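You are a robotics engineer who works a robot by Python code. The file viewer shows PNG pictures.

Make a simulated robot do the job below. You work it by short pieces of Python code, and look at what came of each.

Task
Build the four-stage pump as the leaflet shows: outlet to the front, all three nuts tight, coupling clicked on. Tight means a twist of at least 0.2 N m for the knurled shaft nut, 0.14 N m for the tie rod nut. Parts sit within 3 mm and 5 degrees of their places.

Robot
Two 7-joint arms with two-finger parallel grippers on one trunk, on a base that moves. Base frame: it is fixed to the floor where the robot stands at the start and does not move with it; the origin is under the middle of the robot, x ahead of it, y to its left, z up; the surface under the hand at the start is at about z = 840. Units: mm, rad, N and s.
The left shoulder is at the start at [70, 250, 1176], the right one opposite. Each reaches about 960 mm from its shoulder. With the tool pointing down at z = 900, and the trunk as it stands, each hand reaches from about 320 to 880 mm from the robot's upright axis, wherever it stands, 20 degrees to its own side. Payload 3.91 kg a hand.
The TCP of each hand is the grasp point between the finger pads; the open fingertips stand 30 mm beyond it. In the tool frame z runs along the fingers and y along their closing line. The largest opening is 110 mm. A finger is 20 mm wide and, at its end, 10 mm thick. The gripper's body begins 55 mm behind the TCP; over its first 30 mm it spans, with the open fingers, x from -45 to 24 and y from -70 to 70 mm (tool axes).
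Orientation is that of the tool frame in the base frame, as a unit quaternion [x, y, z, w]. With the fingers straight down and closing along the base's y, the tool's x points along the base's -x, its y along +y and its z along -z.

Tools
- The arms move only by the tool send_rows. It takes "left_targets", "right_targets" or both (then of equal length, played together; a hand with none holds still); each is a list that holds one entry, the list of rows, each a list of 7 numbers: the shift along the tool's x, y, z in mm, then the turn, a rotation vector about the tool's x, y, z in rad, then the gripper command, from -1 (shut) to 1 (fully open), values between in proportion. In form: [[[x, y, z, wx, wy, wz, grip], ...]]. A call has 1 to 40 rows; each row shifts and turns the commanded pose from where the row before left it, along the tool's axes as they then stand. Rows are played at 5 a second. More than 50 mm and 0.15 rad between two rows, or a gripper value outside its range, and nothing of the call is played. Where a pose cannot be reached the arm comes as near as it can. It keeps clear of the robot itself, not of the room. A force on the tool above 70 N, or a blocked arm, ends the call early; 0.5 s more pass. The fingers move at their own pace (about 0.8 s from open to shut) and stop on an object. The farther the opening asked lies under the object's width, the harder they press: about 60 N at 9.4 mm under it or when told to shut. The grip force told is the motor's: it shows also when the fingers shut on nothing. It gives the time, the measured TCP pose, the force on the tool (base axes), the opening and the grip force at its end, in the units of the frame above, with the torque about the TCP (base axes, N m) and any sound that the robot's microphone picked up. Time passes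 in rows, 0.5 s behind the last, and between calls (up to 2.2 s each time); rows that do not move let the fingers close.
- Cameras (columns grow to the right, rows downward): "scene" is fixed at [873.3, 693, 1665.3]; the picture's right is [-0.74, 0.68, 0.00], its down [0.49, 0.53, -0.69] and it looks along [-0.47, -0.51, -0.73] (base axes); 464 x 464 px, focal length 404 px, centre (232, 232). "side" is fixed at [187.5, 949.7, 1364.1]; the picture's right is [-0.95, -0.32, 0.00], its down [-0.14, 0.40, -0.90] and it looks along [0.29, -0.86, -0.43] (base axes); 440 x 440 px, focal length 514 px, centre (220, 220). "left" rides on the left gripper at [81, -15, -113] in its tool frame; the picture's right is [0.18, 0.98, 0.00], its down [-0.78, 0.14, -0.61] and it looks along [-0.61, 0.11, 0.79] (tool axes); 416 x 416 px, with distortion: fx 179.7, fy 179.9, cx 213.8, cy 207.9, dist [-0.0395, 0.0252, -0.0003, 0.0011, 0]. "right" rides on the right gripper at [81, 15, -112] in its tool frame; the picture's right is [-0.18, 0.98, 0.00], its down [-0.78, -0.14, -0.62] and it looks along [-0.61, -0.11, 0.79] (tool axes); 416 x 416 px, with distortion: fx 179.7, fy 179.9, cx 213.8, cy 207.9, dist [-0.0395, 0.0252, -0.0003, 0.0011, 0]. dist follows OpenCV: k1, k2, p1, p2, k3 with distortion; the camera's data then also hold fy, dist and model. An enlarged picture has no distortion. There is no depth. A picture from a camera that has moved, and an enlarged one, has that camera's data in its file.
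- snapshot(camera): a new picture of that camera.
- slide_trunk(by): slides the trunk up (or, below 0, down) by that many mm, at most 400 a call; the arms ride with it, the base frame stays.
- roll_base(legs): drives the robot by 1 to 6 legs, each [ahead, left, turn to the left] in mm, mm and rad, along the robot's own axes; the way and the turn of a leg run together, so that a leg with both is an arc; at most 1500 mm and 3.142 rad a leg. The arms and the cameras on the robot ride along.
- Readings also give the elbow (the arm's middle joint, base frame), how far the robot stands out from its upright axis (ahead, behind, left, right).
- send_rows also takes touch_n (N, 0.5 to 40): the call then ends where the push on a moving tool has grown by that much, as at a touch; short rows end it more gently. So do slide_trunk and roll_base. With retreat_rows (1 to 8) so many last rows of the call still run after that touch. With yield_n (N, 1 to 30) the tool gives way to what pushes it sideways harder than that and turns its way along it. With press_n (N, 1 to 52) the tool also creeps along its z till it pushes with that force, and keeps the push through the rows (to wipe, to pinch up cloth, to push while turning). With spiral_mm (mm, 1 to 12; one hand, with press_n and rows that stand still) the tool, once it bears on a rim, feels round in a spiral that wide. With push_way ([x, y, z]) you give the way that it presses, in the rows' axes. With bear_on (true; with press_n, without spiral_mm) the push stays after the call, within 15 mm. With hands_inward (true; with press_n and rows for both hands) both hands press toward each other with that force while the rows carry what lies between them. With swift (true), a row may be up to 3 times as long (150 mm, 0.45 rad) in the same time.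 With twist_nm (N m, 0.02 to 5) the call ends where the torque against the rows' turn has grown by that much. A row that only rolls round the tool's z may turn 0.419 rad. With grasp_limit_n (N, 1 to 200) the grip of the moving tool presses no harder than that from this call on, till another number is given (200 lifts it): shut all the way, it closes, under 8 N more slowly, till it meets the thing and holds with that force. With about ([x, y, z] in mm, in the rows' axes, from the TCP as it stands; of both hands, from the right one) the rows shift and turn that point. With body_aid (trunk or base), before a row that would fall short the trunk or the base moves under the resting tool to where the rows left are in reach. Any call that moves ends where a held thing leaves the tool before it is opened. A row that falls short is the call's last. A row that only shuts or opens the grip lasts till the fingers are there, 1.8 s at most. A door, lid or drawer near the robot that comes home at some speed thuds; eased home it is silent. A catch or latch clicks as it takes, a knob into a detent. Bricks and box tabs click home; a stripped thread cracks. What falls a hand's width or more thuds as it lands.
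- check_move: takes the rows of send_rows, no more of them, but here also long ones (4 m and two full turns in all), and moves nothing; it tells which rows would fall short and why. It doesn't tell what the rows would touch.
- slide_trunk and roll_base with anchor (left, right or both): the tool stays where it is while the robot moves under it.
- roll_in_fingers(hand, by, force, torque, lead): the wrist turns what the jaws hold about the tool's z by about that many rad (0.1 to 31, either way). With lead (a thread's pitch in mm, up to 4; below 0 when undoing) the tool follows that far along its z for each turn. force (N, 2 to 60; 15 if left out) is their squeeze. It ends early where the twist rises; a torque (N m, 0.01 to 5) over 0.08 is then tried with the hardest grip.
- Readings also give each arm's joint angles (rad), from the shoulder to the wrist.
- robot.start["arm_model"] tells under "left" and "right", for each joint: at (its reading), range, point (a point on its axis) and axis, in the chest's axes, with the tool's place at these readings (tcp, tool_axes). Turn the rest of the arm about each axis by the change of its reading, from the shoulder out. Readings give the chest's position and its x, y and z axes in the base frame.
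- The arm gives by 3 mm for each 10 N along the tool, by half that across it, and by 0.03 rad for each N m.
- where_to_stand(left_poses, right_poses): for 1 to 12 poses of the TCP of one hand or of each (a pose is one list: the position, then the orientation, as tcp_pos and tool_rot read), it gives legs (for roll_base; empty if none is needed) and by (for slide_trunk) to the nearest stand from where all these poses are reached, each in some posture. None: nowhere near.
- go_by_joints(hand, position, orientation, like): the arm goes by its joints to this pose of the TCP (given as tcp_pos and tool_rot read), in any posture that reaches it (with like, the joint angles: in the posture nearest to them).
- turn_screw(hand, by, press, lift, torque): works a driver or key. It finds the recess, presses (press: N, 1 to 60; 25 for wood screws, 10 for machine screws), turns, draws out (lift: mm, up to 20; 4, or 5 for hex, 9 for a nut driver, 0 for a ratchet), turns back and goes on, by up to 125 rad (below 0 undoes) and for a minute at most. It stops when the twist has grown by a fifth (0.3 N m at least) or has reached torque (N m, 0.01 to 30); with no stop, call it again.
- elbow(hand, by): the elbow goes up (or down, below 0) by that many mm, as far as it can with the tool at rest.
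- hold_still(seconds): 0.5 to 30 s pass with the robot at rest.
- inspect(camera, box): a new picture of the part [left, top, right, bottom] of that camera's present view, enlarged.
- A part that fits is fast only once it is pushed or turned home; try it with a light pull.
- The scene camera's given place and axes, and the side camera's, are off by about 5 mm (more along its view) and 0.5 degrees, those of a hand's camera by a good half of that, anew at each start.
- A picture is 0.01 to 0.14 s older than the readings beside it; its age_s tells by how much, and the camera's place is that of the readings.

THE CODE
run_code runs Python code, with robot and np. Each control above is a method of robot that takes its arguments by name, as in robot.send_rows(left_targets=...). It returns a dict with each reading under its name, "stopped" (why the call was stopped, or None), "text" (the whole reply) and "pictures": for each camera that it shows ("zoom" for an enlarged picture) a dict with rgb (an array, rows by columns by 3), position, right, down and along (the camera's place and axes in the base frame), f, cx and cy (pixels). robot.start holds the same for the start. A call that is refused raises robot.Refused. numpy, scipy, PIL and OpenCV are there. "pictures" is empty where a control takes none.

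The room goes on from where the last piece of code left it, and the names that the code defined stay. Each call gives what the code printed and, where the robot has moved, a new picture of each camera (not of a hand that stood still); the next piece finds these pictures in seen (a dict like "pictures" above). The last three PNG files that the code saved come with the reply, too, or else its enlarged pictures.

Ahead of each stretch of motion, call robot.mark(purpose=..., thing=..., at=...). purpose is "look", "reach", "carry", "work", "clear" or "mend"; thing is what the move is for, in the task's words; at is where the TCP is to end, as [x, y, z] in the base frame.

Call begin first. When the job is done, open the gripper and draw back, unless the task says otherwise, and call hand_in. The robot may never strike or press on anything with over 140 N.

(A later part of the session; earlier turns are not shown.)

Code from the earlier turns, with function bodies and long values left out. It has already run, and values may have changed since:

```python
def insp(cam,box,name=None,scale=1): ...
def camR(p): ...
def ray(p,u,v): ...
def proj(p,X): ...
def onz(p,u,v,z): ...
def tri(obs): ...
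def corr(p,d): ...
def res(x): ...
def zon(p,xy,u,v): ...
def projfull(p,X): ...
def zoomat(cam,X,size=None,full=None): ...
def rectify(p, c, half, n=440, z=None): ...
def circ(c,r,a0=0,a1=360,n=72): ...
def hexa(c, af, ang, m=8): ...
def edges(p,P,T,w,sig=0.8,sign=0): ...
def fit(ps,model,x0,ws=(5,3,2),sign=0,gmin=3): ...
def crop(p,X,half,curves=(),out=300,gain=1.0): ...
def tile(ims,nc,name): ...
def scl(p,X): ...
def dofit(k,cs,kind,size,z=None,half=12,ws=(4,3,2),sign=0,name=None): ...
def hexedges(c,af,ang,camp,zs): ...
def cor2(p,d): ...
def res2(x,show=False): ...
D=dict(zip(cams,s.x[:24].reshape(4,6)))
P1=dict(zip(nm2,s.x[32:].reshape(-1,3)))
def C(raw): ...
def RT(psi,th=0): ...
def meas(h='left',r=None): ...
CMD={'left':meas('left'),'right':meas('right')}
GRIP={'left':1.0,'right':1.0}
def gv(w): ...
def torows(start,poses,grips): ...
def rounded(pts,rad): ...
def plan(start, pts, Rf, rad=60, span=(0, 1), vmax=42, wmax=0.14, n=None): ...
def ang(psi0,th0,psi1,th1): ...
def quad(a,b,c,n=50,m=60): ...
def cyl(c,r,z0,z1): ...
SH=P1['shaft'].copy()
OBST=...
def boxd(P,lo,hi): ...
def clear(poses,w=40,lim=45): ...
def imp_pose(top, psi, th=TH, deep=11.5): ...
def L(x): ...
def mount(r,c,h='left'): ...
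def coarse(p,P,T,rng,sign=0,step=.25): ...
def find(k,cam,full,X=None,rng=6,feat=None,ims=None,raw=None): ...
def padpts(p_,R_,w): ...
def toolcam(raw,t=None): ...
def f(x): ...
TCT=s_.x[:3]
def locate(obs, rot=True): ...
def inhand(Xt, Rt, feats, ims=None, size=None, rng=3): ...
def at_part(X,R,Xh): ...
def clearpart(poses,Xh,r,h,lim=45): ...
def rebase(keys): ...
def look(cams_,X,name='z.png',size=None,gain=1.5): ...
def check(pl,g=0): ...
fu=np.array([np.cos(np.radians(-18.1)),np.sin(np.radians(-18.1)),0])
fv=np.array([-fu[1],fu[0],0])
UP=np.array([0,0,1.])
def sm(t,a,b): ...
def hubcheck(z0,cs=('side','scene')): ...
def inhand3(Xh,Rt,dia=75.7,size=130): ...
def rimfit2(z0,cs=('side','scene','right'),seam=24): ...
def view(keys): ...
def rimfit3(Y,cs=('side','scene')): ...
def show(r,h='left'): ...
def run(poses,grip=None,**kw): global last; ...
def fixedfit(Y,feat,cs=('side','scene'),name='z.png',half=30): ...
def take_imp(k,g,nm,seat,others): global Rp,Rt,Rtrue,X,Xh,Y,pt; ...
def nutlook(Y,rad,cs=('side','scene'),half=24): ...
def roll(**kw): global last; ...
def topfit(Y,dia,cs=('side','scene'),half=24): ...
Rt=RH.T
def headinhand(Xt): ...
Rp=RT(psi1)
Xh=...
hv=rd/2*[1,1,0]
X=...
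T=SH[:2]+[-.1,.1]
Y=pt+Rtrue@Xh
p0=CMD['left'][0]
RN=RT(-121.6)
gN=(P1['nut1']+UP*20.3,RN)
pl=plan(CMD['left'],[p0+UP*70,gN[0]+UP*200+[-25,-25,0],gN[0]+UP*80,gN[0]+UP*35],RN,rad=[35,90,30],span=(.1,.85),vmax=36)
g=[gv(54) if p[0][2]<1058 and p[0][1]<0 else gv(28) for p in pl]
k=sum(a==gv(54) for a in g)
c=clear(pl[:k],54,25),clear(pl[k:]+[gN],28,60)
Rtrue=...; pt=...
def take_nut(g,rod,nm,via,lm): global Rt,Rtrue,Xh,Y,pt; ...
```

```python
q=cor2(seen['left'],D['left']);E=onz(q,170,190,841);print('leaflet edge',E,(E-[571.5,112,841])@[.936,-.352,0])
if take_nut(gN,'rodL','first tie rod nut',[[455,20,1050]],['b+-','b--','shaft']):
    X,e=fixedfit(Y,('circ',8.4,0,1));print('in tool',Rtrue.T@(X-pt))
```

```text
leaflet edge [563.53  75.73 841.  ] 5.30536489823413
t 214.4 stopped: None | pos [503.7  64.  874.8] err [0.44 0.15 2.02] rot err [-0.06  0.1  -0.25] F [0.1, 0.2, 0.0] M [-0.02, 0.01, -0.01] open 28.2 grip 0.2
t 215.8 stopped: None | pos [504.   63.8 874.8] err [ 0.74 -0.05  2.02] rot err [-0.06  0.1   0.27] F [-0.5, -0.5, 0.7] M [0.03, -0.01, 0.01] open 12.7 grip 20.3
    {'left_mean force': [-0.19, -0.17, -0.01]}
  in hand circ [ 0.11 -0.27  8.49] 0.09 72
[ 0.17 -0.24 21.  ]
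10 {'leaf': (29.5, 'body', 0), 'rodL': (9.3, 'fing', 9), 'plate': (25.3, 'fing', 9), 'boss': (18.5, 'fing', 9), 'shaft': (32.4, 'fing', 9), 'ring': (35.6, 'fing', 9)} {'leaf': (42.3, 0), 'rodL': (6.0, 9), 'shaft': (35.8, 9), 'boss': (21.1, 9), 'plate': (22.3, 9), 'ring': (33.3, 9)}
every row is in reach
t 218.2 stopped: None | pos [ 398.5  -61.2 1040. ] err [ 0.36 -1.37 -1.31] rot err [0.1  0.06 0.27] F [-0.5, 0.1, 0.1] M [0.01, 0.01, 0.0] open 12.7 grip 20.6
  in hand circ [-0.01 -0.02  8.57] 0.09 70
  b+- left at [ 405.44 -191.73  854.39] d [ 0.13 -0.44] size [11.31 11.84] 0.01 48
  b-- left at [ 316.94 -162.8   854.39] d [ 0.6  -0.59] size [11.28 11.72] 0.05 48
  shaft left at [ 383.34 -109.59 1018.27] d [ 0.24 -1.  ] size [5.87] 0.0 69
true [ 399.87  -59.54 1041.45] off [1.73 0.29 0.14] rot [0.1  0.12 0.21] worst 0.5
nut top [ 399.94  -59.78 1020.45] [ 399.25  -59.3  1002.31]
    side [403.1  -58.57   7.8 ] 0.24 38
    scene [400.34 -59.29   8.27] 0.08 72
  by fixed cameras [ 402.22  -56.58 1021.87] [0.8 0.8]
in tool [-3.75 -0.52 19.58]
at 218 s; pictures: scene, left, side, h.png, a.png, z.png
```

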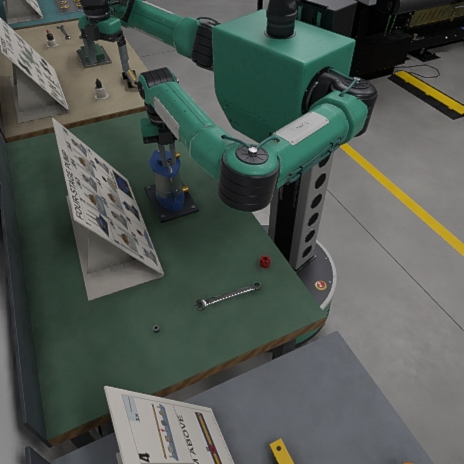

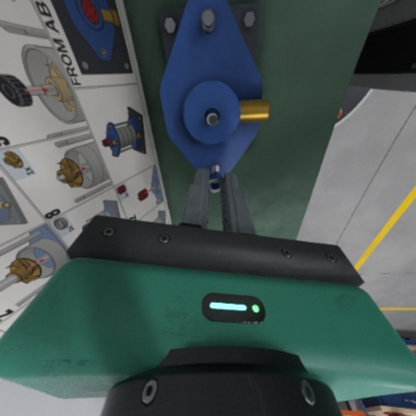

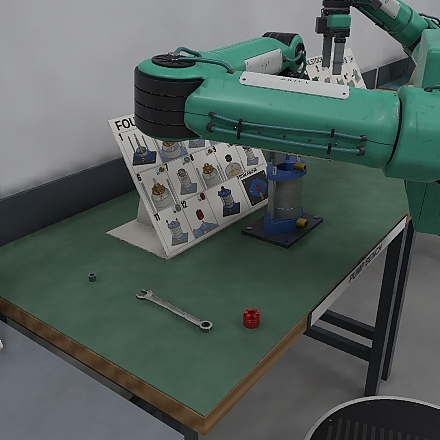

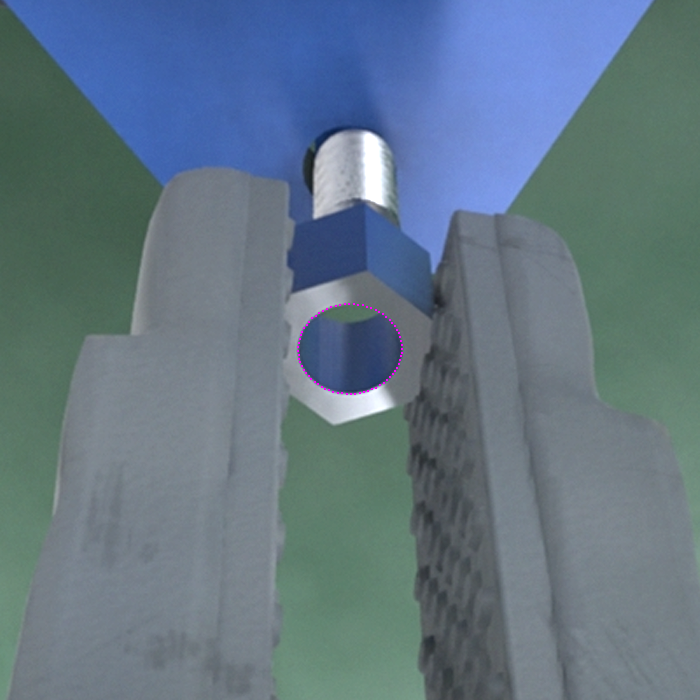

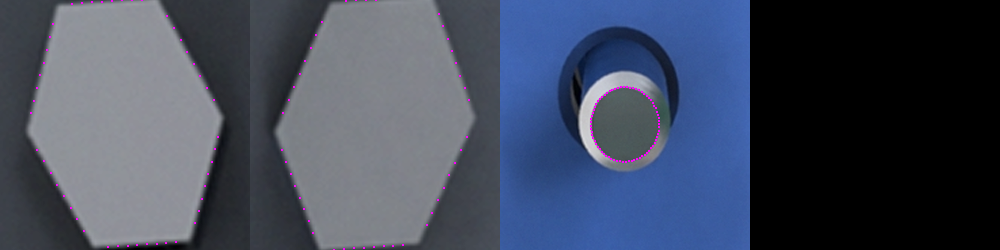

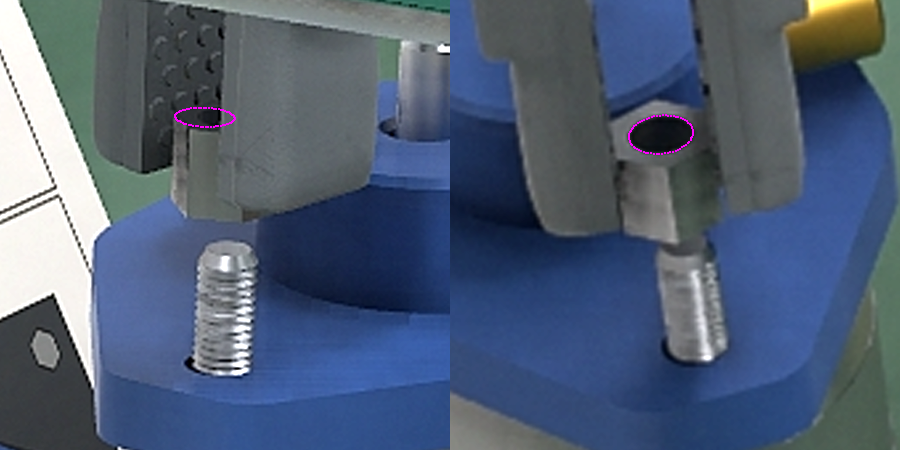

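```python
X=np.array([400.06,-59.63,1020.13]);Xh=np.array([0,-.2,21.3]);CMD['left']=(X-RN@Xh,RN);T=P1['rodL'][:2]+[.25,0]
r=run([at_part([*T,z],RN,Xh) for z in np.linspace(1018,997.5,9)],touch_n=5)
pt,Rtrue,w=rebase(['b+-','b--','shaft']);Y=pt+Rtrue@Xh;print('nut top',Y)
ps=nutlook(Y,4.2)
```

```text
t 220.4 stopped: stopped in row 8 (left hand): the force on the tool changed by as much as was asked; the commanded pose now lies on the row's line, as far along as the tool got | pos [ 398.9  -61.  1025. ] err [-0.43 -1.8   6.2 ] rot err [-0.06  0.1   0.27] F [-1.5, 1.0, 0.3] M [0.02, 0.0, -0.01] open 12.7 grip 19.6
  b+- left at [ 406.34 -191.64  854.39] d [ 1.03 -0.35] size [11.35 11.78] 0.01 48
  b-- left at [ 317.63 -162.57  854.39] d [ 1.29 -0.37] size [11.31 11.69] 0.0 48
  shaft left at [ 384.32 -109.33 1018.27] d [ 1.23 -0.74] size [5.93] 0.0 68
true [ 399.06  -59.39 1024.19] off [ 0.16  1.61 -0.81] rot [ 0.09  0.03 -0.17] worst 0.5
nut top [ 399.18  -59.48 1002.89]
at 220 s; pictures: scene, left, side, a.png, z.png
```

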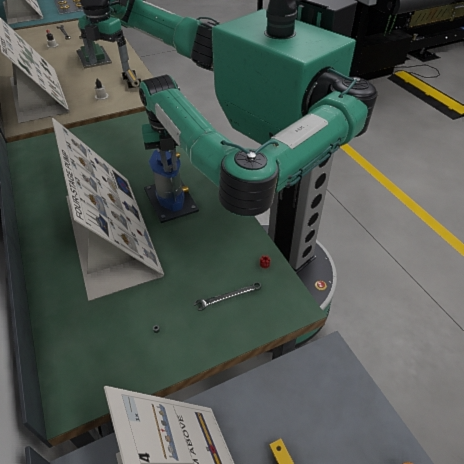

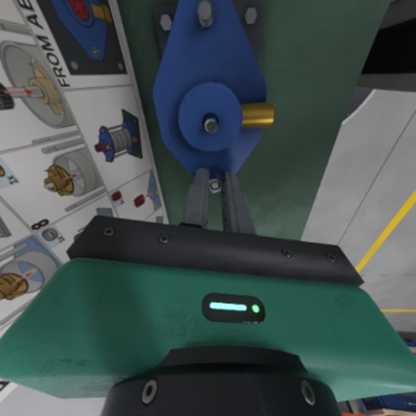

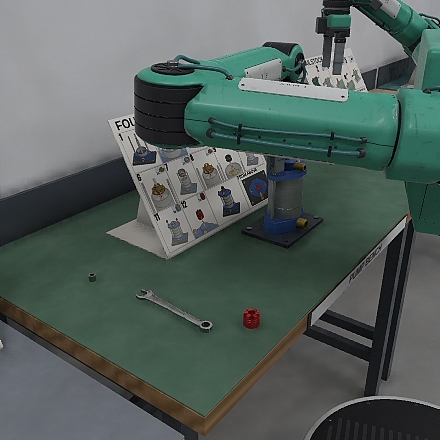

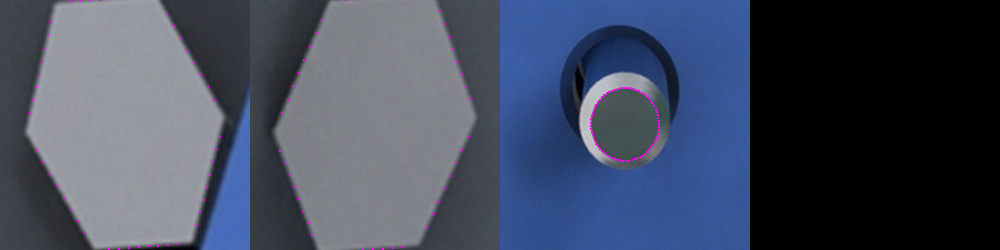

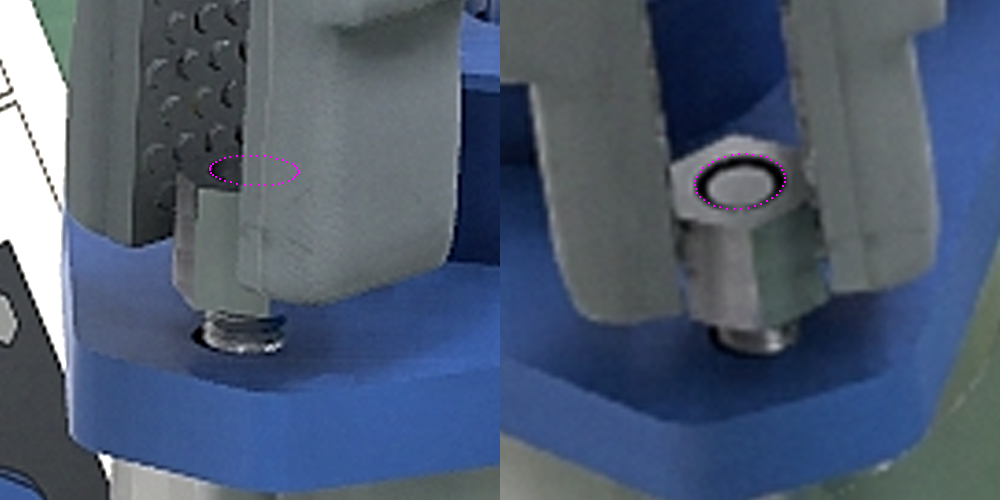

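```python
robot.mark(purpose='work',thing='first tie rod nut',at=L([*P1['rodL'][:2],1020]))
r=roll(by=15.7,force=15,torque=0.21,lead=1.4)
pt,Rtrue,w=rebase(['b+-','b--','shaft'])
x=topfit(np.array([*P1['rodL'][:2],999]),8.4,cs=('scene',)) if False else None
ps=nutlook(np.array([*P1['rodL'][:2],998]),7.5)
```

```text
t 255.9 stopped: None | pos [ 398.3  -60.8 1021.8] err [0. 0. 0.] rot err [0. 0. 0.] F [1.1, -0.6, 0.3] M [0.0, 0.0, 0.01] open 20.6 grip 0.0
    {'left_mean force': [-0.72, 0.43, -0.11], 'fingers rolled': 15.708, 'strokes': 7}
psi -122.00325937231345 [1.548, 0.185, -1.44, 2.009, -1.55, 1.684, -0.307]
ers rolled: 15.708
strokes: 7
  b+- left at [ 405.22 -191.71  854.39] d [-0.09 -0.42] size [11.35 11.83] 0.02 38
  b-- left at [ 316.44 -162.72  854.39] d [ 0.1  -0.52] size [11.32 11.78] 0.01 48
  shaft left at [ 383.59 -109.63 1018.27] d [ 0.49 -1.04] size [5.94] 0.01 69
true [ 399.37  -59.21 1022.75] off [1.07 1.59 0.95] rot [-0.05 -0.07 -0.1 ] worst 2.5
at 256 s; pictures: scene, left, side, a.png, z.png
```

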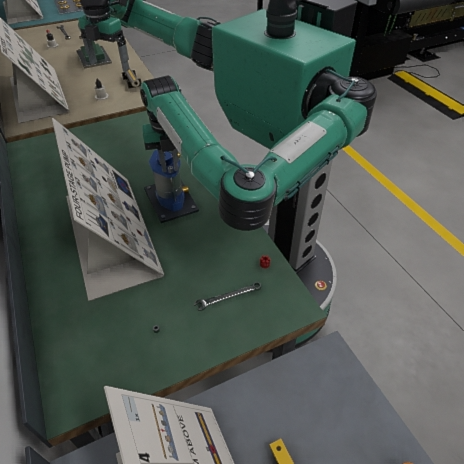

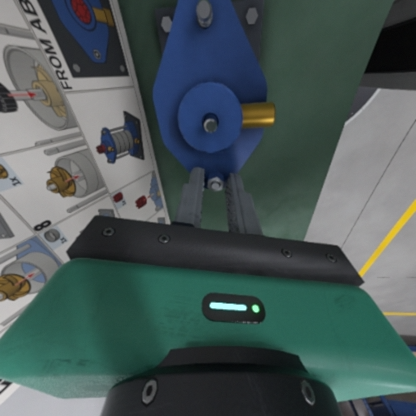

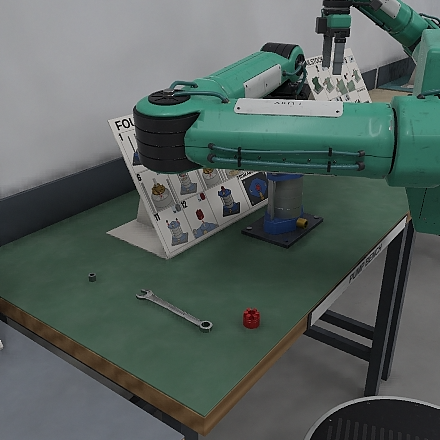

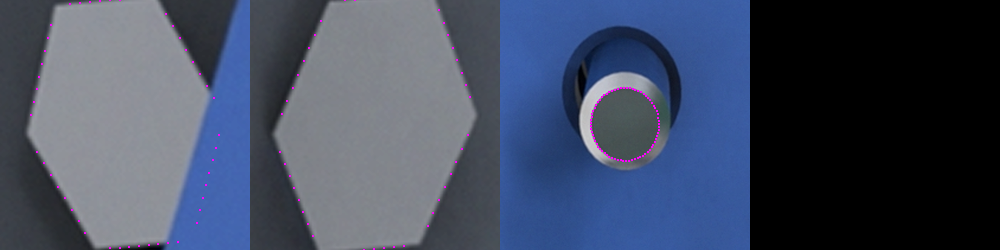

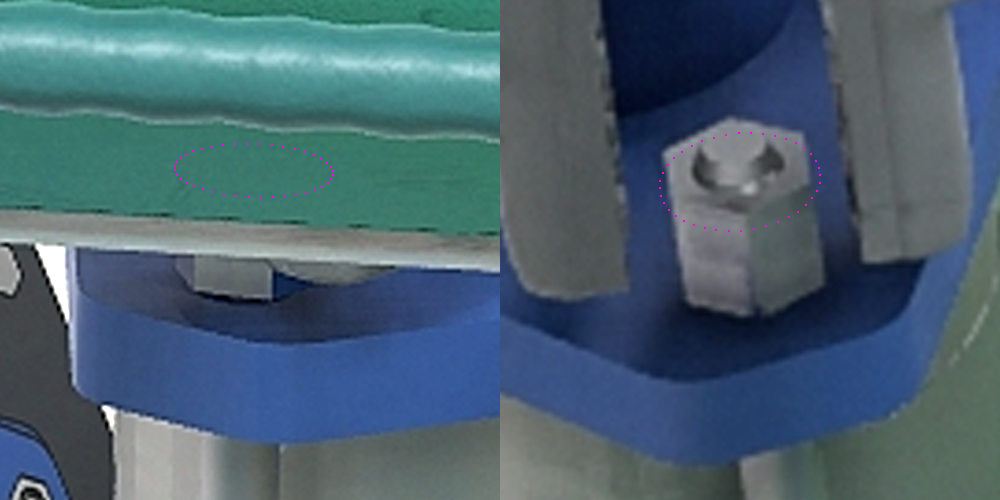

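```python
r=roll(by=15,force=15,torque=0.21,lead=1.25);print(r['left_elbow'])
pt,Rtrue,w=rebase(['b+-','b--','b++','b-+','shaft'])
ps=nutlook(np.array([*P1['rodL'][:2],998]),7.5)
ps=look(['side','scene','right'],[*SH[:2],985],name='y.png')
```

```text
t 291.6 stopped: the twist at the wrist rose to the torque asked for | pos [ 398.   -59.3 1021.9] err [0. 0. 0.] rot err [0. 0. 0.] F [1.3, -1.9, -0.3] M [0.03, -0.01, 0.02] open 21.5 grip 0.1
    {'left_mean force': [0.73, -0.48, -0.56], 'fingers rolled': 9.966, 'strokes': 7}
psi -168.066682338756 [1.534, 0.19, -1.431, 2.014, -1.557, 1.689, -1.112]
.0]]
fingers rolled: 9.966
strokes: 7
stopped: the twist at the wrist rose to the torque asked for
[467.5, 305.3, 1164.5]
  b+- left at [ 411.06 -193.04  854.39] d [ 5.75 -1.75] size [11.4 11.9] nan 0
  b-- left at [ 315.21 -163.51  854.39] d [-1.13 -1.3 ] size [11.37 11.73] 0.01 48
  b++ left at [451.1  -54.75 854.39] d [1.25 0.25] size [11.4 11.9] nan 0
  b-+ left at [359.87 -27.07 854.4 ] d [-1.05 -1.22] size [11.42 11.9 ] 0.01 48
  shaft left at [ 382.55 -109.84 1018.27] d [-0.54 -1.25] size [6.43] 0.47 44
  rejected shaft
true [ 399.02  -59.05 1017.21] off [ 1.02  0.25 -4.69] rot [ 0.09  0.02 -0.19] worst 70.7
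at 292 s; pictures: scene, left, side, a.png, z.png, y.png
```

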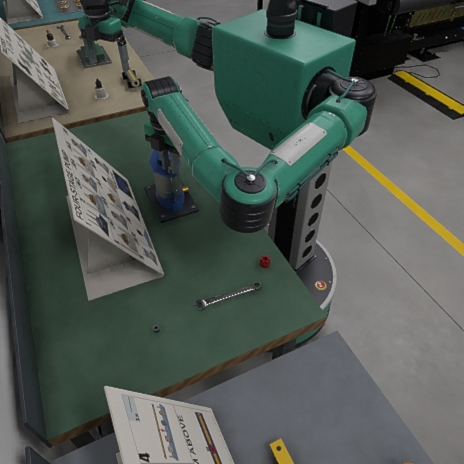

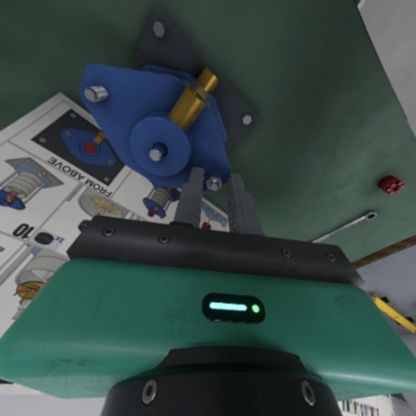

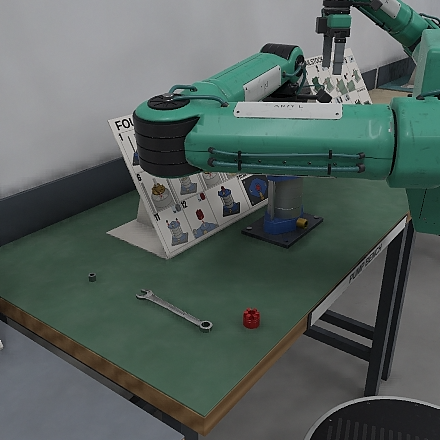

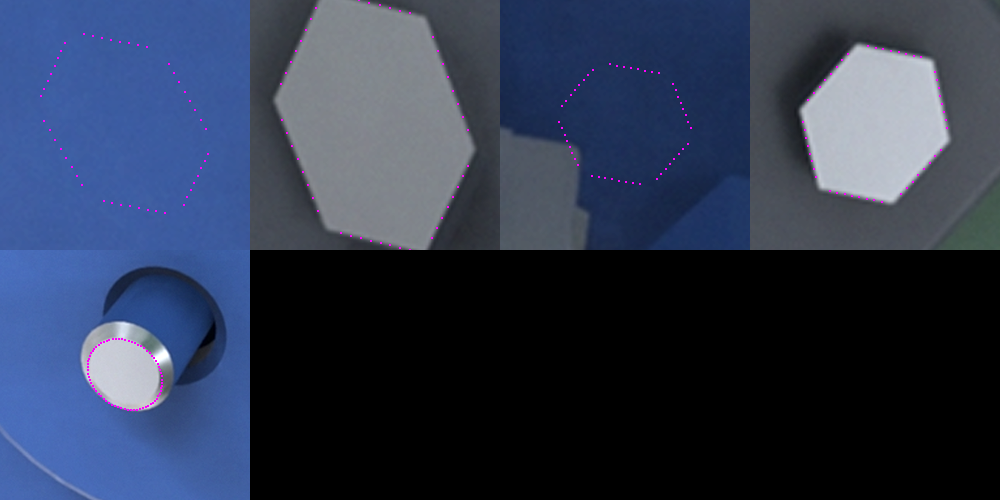

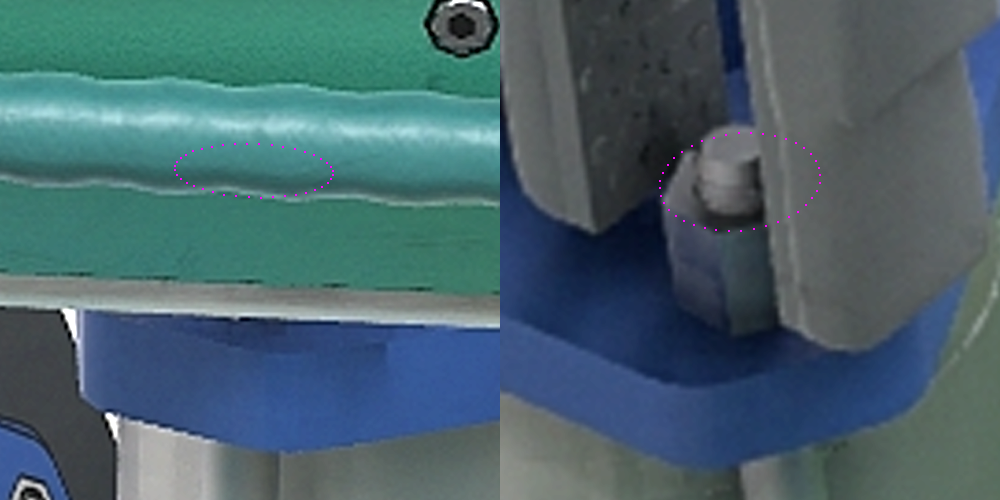

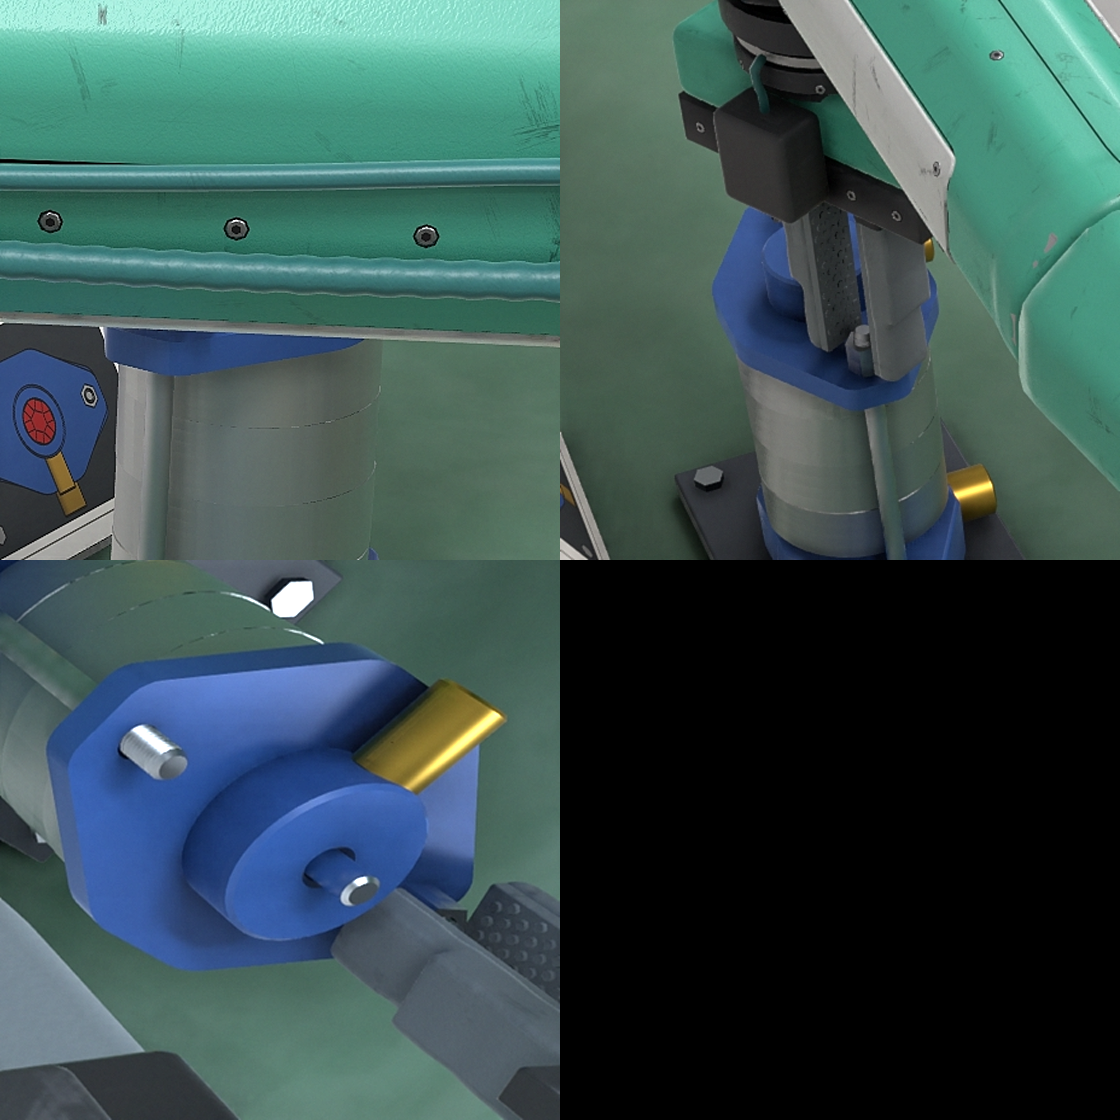

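```python
pt,Rtrue,w=rebase(['b--','b-+']);CMD['left']=(pt,Rtrue)
OBST['outlet']=np.array([SH*[1,1,0]+UP*1003-fu*a for a in range(20,52,3)])
RN=RT(-121.0);gN=(P1['nut2']+UP*20.3,RN)
pl=plan(CMD['left'],[pt+UP*55,[540,140,1050],gN[0]+UP*95+[-15,0,0],gN[0]+UP*35],RN,rad=[30,110,40],span=(.15,.85),vmax=40)
g=[GRIP['left'] if i<2 else gv(28) for i in range(len(pl))]
c=clear(pl+[gN],28,60);print(len(pl),c)
if w<3 and check(pl) and c.get('leaf',[99])[0]>30:
    robot.mark(purpose='reach',thing='second tie rod nut',at=L(gN[0]))
    r=run(pl,g)
    pt,Rtrue,w=rebase(['nut2'])
    ps=look(['side','scene','right'],[*SH[:2],985],name='y.png')
```

```text
b-- left at [ 315.21 -163.51  854.39] d [-1.13 -1.31] size [11.37 11.77] 0.01 48
  b-+ left at [359.87 -27.08 854.4 ] d [-1.05 -1.22] size [11.42 11.95] 0.01 48
true [ 399.06  -58.1  1021.56] off [ 1.06  1.2  -0.34] rot [ 0.05 -0.03 -0.11] worst 0.4
15 {'shaft': (20.0, 'fing', 0), 'rodL': (9.7, 'fing', 0), 'ring': (29.4, 'fing', 0), 'boss': (5.5, 'fing', 0), 'plate': (18.9, 'fing', 0), 'outlet': (35.4, 'fing', 0), 'leaf': (31.8, 'cam', 15)}
every row is in reach
t 295.8 stopped: None | pos [676.4 226.6 907.7] err [-2.33 -1.76 -0.08] rot err [-0.26 -0.01 -0.08] F [-1.0, 0.7, -0.3] M [-0.04, 0.01, 0.01] open 28.8 grip 0.0
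  nut2 left at [681.16 226.41 852.48] d [ 2.42 -1.95] size [8.42] 0.09 72
true [676.17 228.5  905.88] off [-2.57  0.14 -1.91] rot [-0.15  0.02 -0.16] worst 0.8
at 296 s; pictures: scene, left, side, a.png, y.png
```

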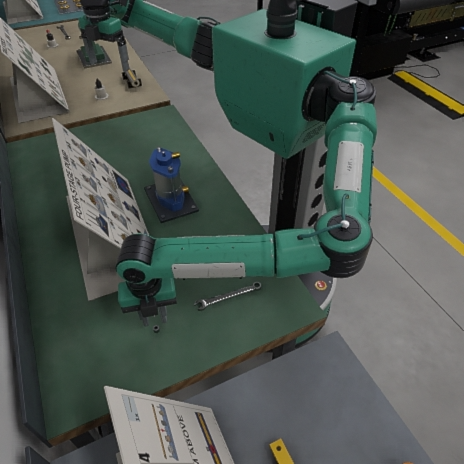

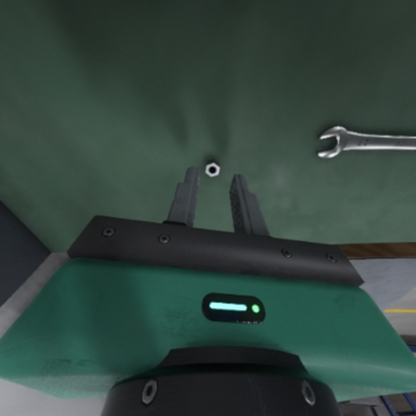

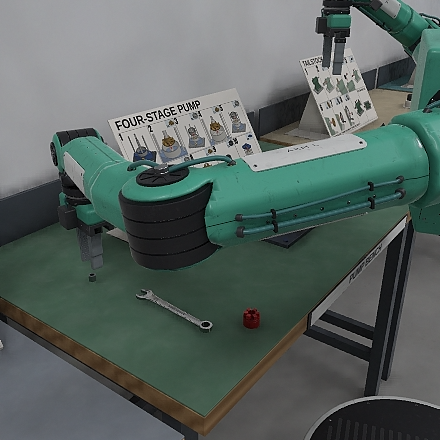

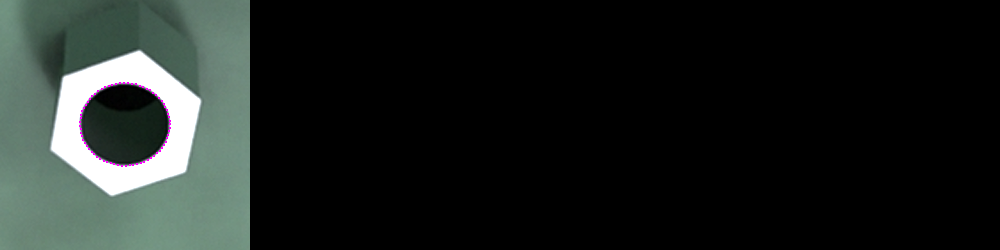

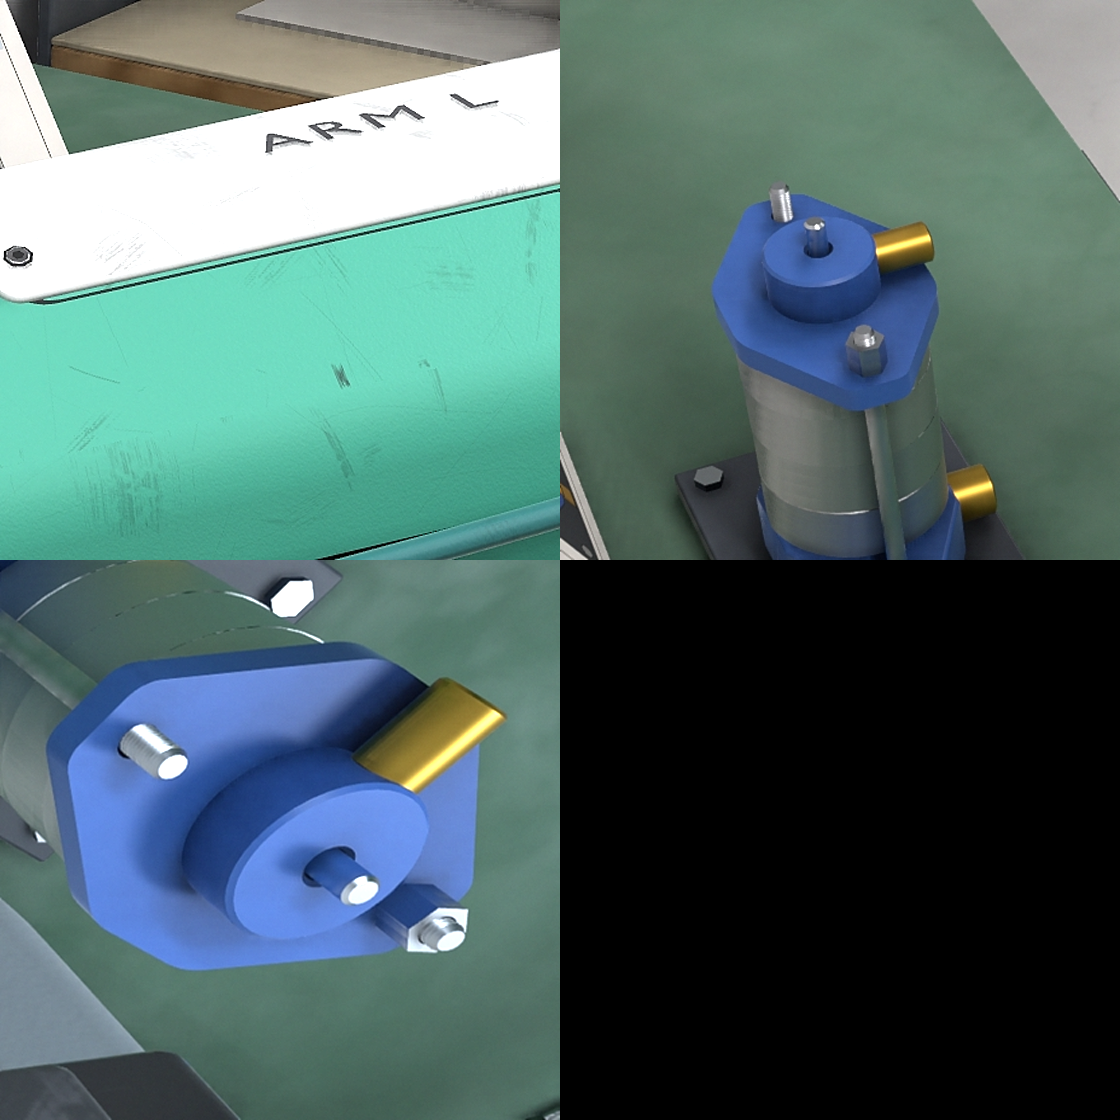

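```python
pt=pt+np.array([-.15,-.25,.6])
if take_nut(gN,'rodR','second tie rod nut',[[510,130,1075]],['b+-','b--']):
    raw,uv,Ys,x=find('nut2','scene',None,X=Y,rng=3)
    o=pt+Rtrue@TCT;d=(Y-o)/np.linalg.norm(Y-o);o2,d2=ray(C(raw),*uv)
    t=np.linalg.lstsq(np.c_[d,-d2],o2-o,rcond=None)[0];X=(o+t[0]*d+o2+t[1]*d2)/2;print('nut top by both',X,np.linalg.norm(o+t[0]*d-o2-t[1]*d2),Rtrue.T@(X-pt))
    ps=nutlook(X,4.2)
```

```text
t 297.1 stopped: None | pos [678.8 227.1 872.4] err [ 0.07 -1.26 -0.38] rot err [-0.26 -0.01 -0.08] F [-0.4, 0.1, -0.3] M [-0.01, -0.01, 0.0] open 28.8 grip 0.0
t 298.7 stopped: None | pos [678.3 228.8 874. ] err [-0.43  0.44  1.22] rot err [-0.16  0.04 -0.08] F [-0.6, -0.3, -0.7] M [0.02, 0.01, 0.0] open 12.3 grip 20.7
    {'left_mean force': [-0.14, -0.03, 0.16]}
  in hand circ [ 0.21 -0.06  8.48] 0.09 72
[-0.06 -0.21 21.  ]
19 {'leaf': (32.8, 'cam', 0), 'rodL': (47.3, 'fing', 14), 'shaft': (30.7, 'fing', 16), 'boss': (20.7, 'fing', 18), 'outlet': (40.5, 'fing', 18), 'rodR': (9.3, 'fing', 18), 'plate': (25.3, 'fing', 18), 'ring': (35.9, 'fing', 18)} {'shaft': (29.1, 15), 'rodL': (44.9, 14), 'boss': (23.2, 18), 'rodR': (6.0, 18), 'plate': (22.3, 18), 'ring': (33.8, 18)}
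every row is in reach
t 303.1 stopped: None | pos [ 369.3 -160.7 1041.6] err [ 3.51 -2.15  0.29] rot err [-0.16  0.04 -0.08] F [0.9, 0.6, 0.3] M [0.0, -0.03, -0.04] open 12.3 grip 20.7
  in hand circ [ 0.   -0.04  8.53] 0.09 69
  b+- left at [ 405.13 -192.23  854.39] d [-0.18 -0.94] size [11.37 11.74] 0.01 48
  b-- left at [ 316.43 -163.35  854.39] d [ 0.09 -1.15] size [11.37 11.91] 0.01 48
true [ 369.49 -159.28 1041.28] off [ 3.69 -0.73 -0.03] rot [-0.11  0.24 -0.01] worst 0.5
nut top [ 369.61 -159.38 1020.28] [ 367.01 -157.81 1002.31]
  nut2 scene at [ 369.96 -158.29 1020.28] d [0.35 1.09] size [8.26] 0.0 72
nut top by both [ 369.64 -159.03 1019.74] 0.18516652100109882 [-0.37 -0.06 21.54]
at 303 s; pictures: scene, left, side, h.png, a.png, z.png
```

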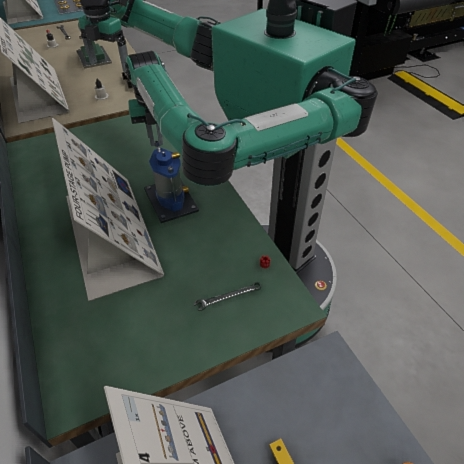

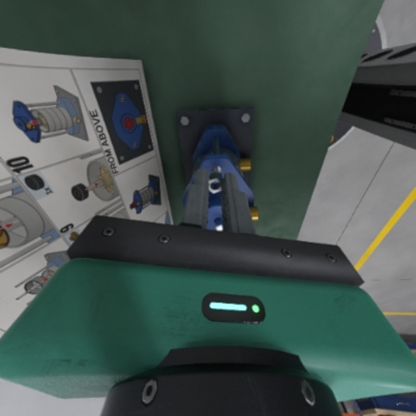

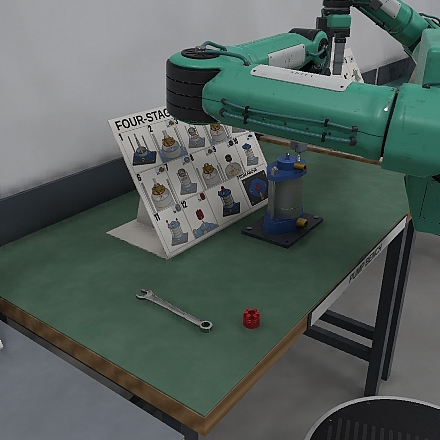

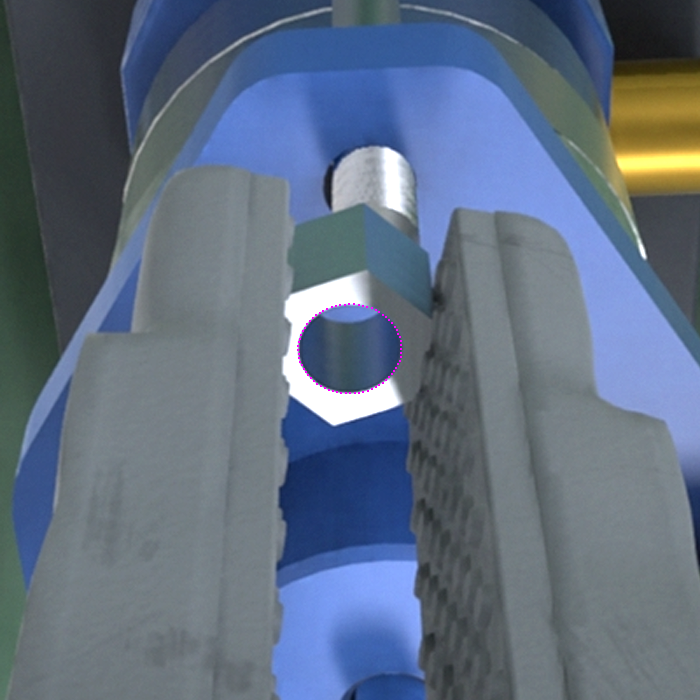

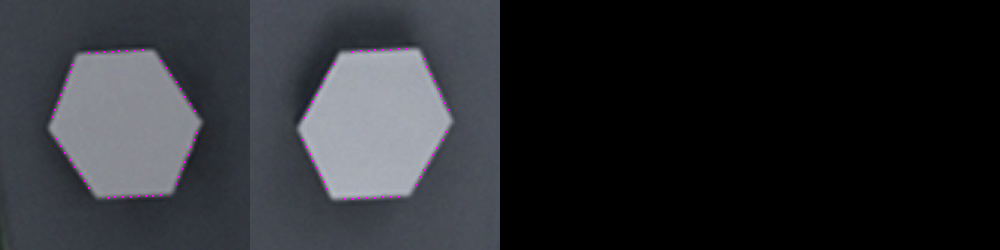

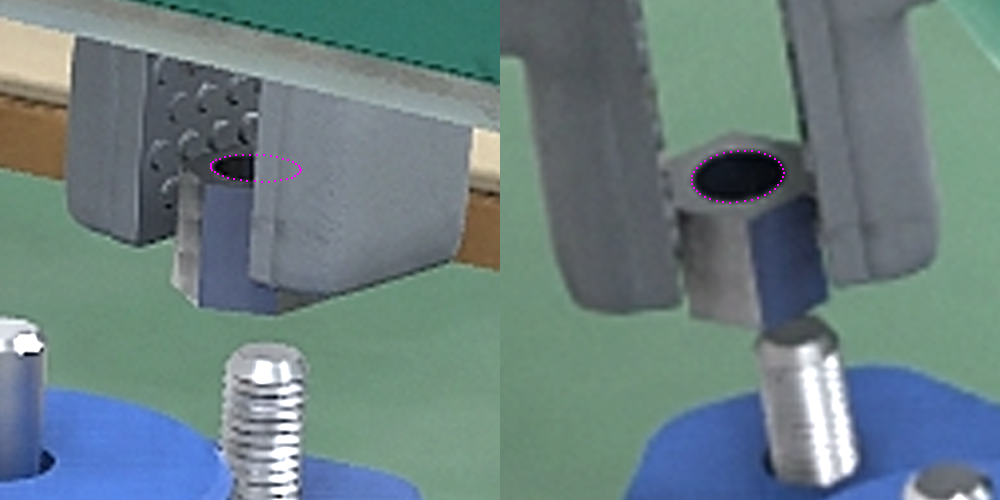

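```python
Xh=Rtrue.T@(X-pt);CMD['left']=(X-RN@Xh,RN);T=P1['rodR'][:2]
r=run([at_part([*(T+[1.2,-.5]),1018],RN,Xh),at_part([*(T+[.4,-.15]),1016.2],RN,Xh)],touch_n=5)
pt,Rtrue,w=rebase(['b+-','b--']);Y=pt+Rtrue@Xh;print('nut top',Y,T)
if w<2 and np.linalg.norm(Y[:2]-T)<1.1:
    CMD['left']=(Y-RN@Xh,RN);T2=T*.75+Y[:2]*.25
    r=run([at_part([*T2,z],RN,Xh) for z in np.linspace(1014.5,998.5,8)],touch_n=5)
    pt,Rtrue,w=rebase(['b+-','b--']);Y=pt+Rtrue@Xh;print('nut top',Y,T)
ps=nutlook(Y,4.2)
```

```text
t 303.9 stopped: None | pos [ 366.9 -159.1 1039.8] err [-0.27 -0.85  2.06] rot err [-0.16  0.04 -0.08] F [-0.5, -0.7, -0.2] M [0.02, 0.02, 0.0] open 12.3 grip 20.1
  b+- left at [ 405.79 -193.67  854.39] d [ 0.48 -2.38] size [11.39 11.76] 0.01 48
  b-- left at [ 316.81 -164.47  854.39] d [ 0.47 -2.27] size [11.41 11.63] 0.01 48
true [ 367.18 -157.39 1039.1 ] off [0.01 0.86 1.36] rot [-0.19  0.07 -0.08] worst 0.8
nut top [ 367.4  -157.17 1017.56] [ 367.01 -157.81]
t 306.1 stopped: stopped in row 8 (left hand): the force on the tool changed by as much as was asked; the commanded pose now lies on the row's line, as far along as the tool got | pos [ 367.5 -159.5 1024.9] err [ 0.64 -1.56  4.86] rot err [-0.16  0.04 -0.08] F [-1.8, 1.7, -0.1] M [0.07, 0.02, 0.0] open 12.3 grip 20.4
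  b+- left at [ 405.06 -192.71  854.39] d [-0.25 -1.41] size [11.33 11.81] 0.01 48
  b-- left at [ 316.41 -163.7   854.39] d [ 0.07 -1.49] size [11.37 11.76] 0.0 48
true [ 366.71 -158.62 1024.33] off [-0.79  0.88 -0.57] rot [0.23 0.12 0.05] worst 0.4
nut top [ 366.89 -158.3  1002.79] [ 367.01 -157.81]
at 306 s; pictures: scene, left, side, a.png, z.png
```

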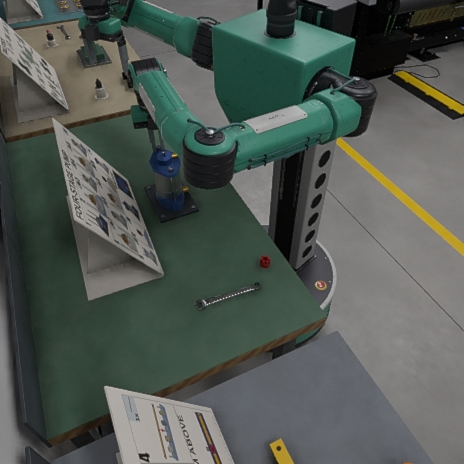

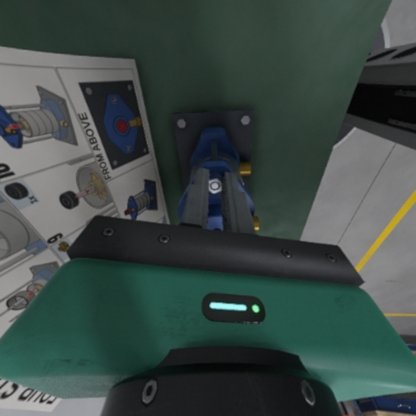

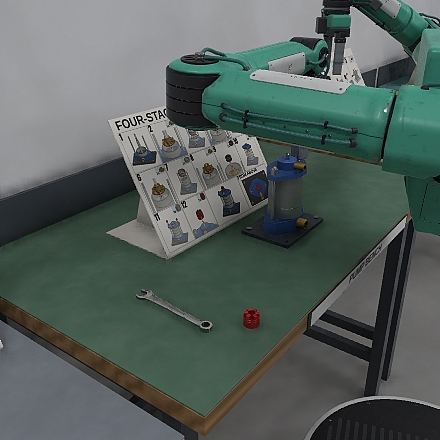

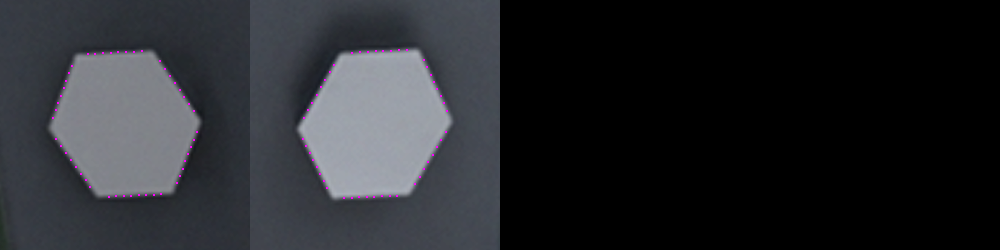

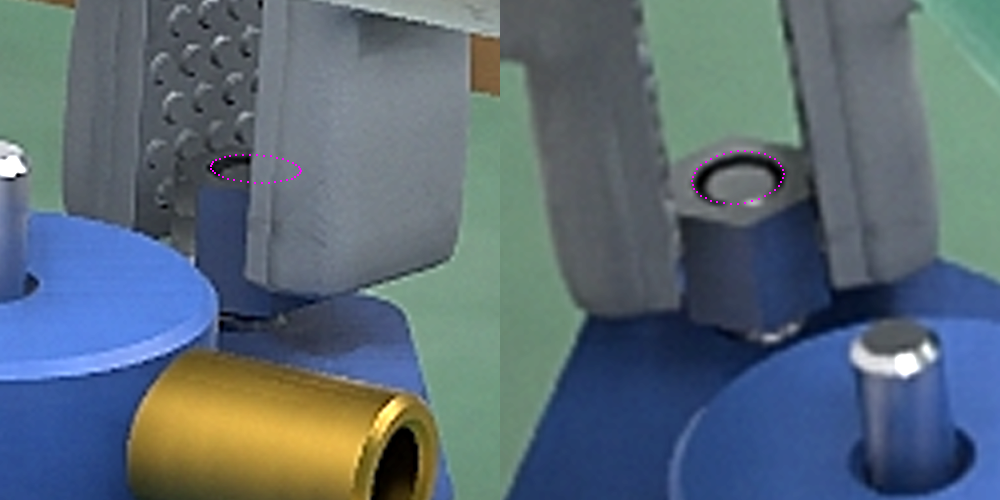

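```python
robot.mark(purpose='work',thing='second tie rod nut',at=L([*P1['rodR'][:2],1020]))
r=roll(by=31,force=15,torque=0.21,lead=1.25);print(r['left_elbow'],r['right_tcp_pos'])
ps=nutlook(np.array([*P1['rodR'][:2],998]),7.5,cs=('side','scene','right','left'))
ps=look(['side','scene','right'],[*SH[:2],985],name='y.png')
```

```text
t 371.8 stopped: it turns too hard, or the strokes slip, at about 0.14 N m | pos [ 367.7 -159.4 1021.6] err [0. 0. 0.] rot err [0. 0. 0.] F [0.0, -0.5, 0.5] M [0.0, 0.02, 0.02] open 21.0 grip 0.1
    {'left_mean force': [0.11, -0.1, -0.26], 'fingers rolled': 22.515, 'strokes': 12}
psi 168.29146961716447 [1.623, -0.072, -1.515, 1.827, -1.503, 1.597, -1.443]
ngers rolled: 22.515
strokes: 12
stopped: it turns too hard, or the strokes slip, at about 0.14 N m
[469.0, 199.1, 1199.5] [339.5, -402.0, 1178.4]
at 372 s; pictures: scene, left, side, z.png, y.png
```

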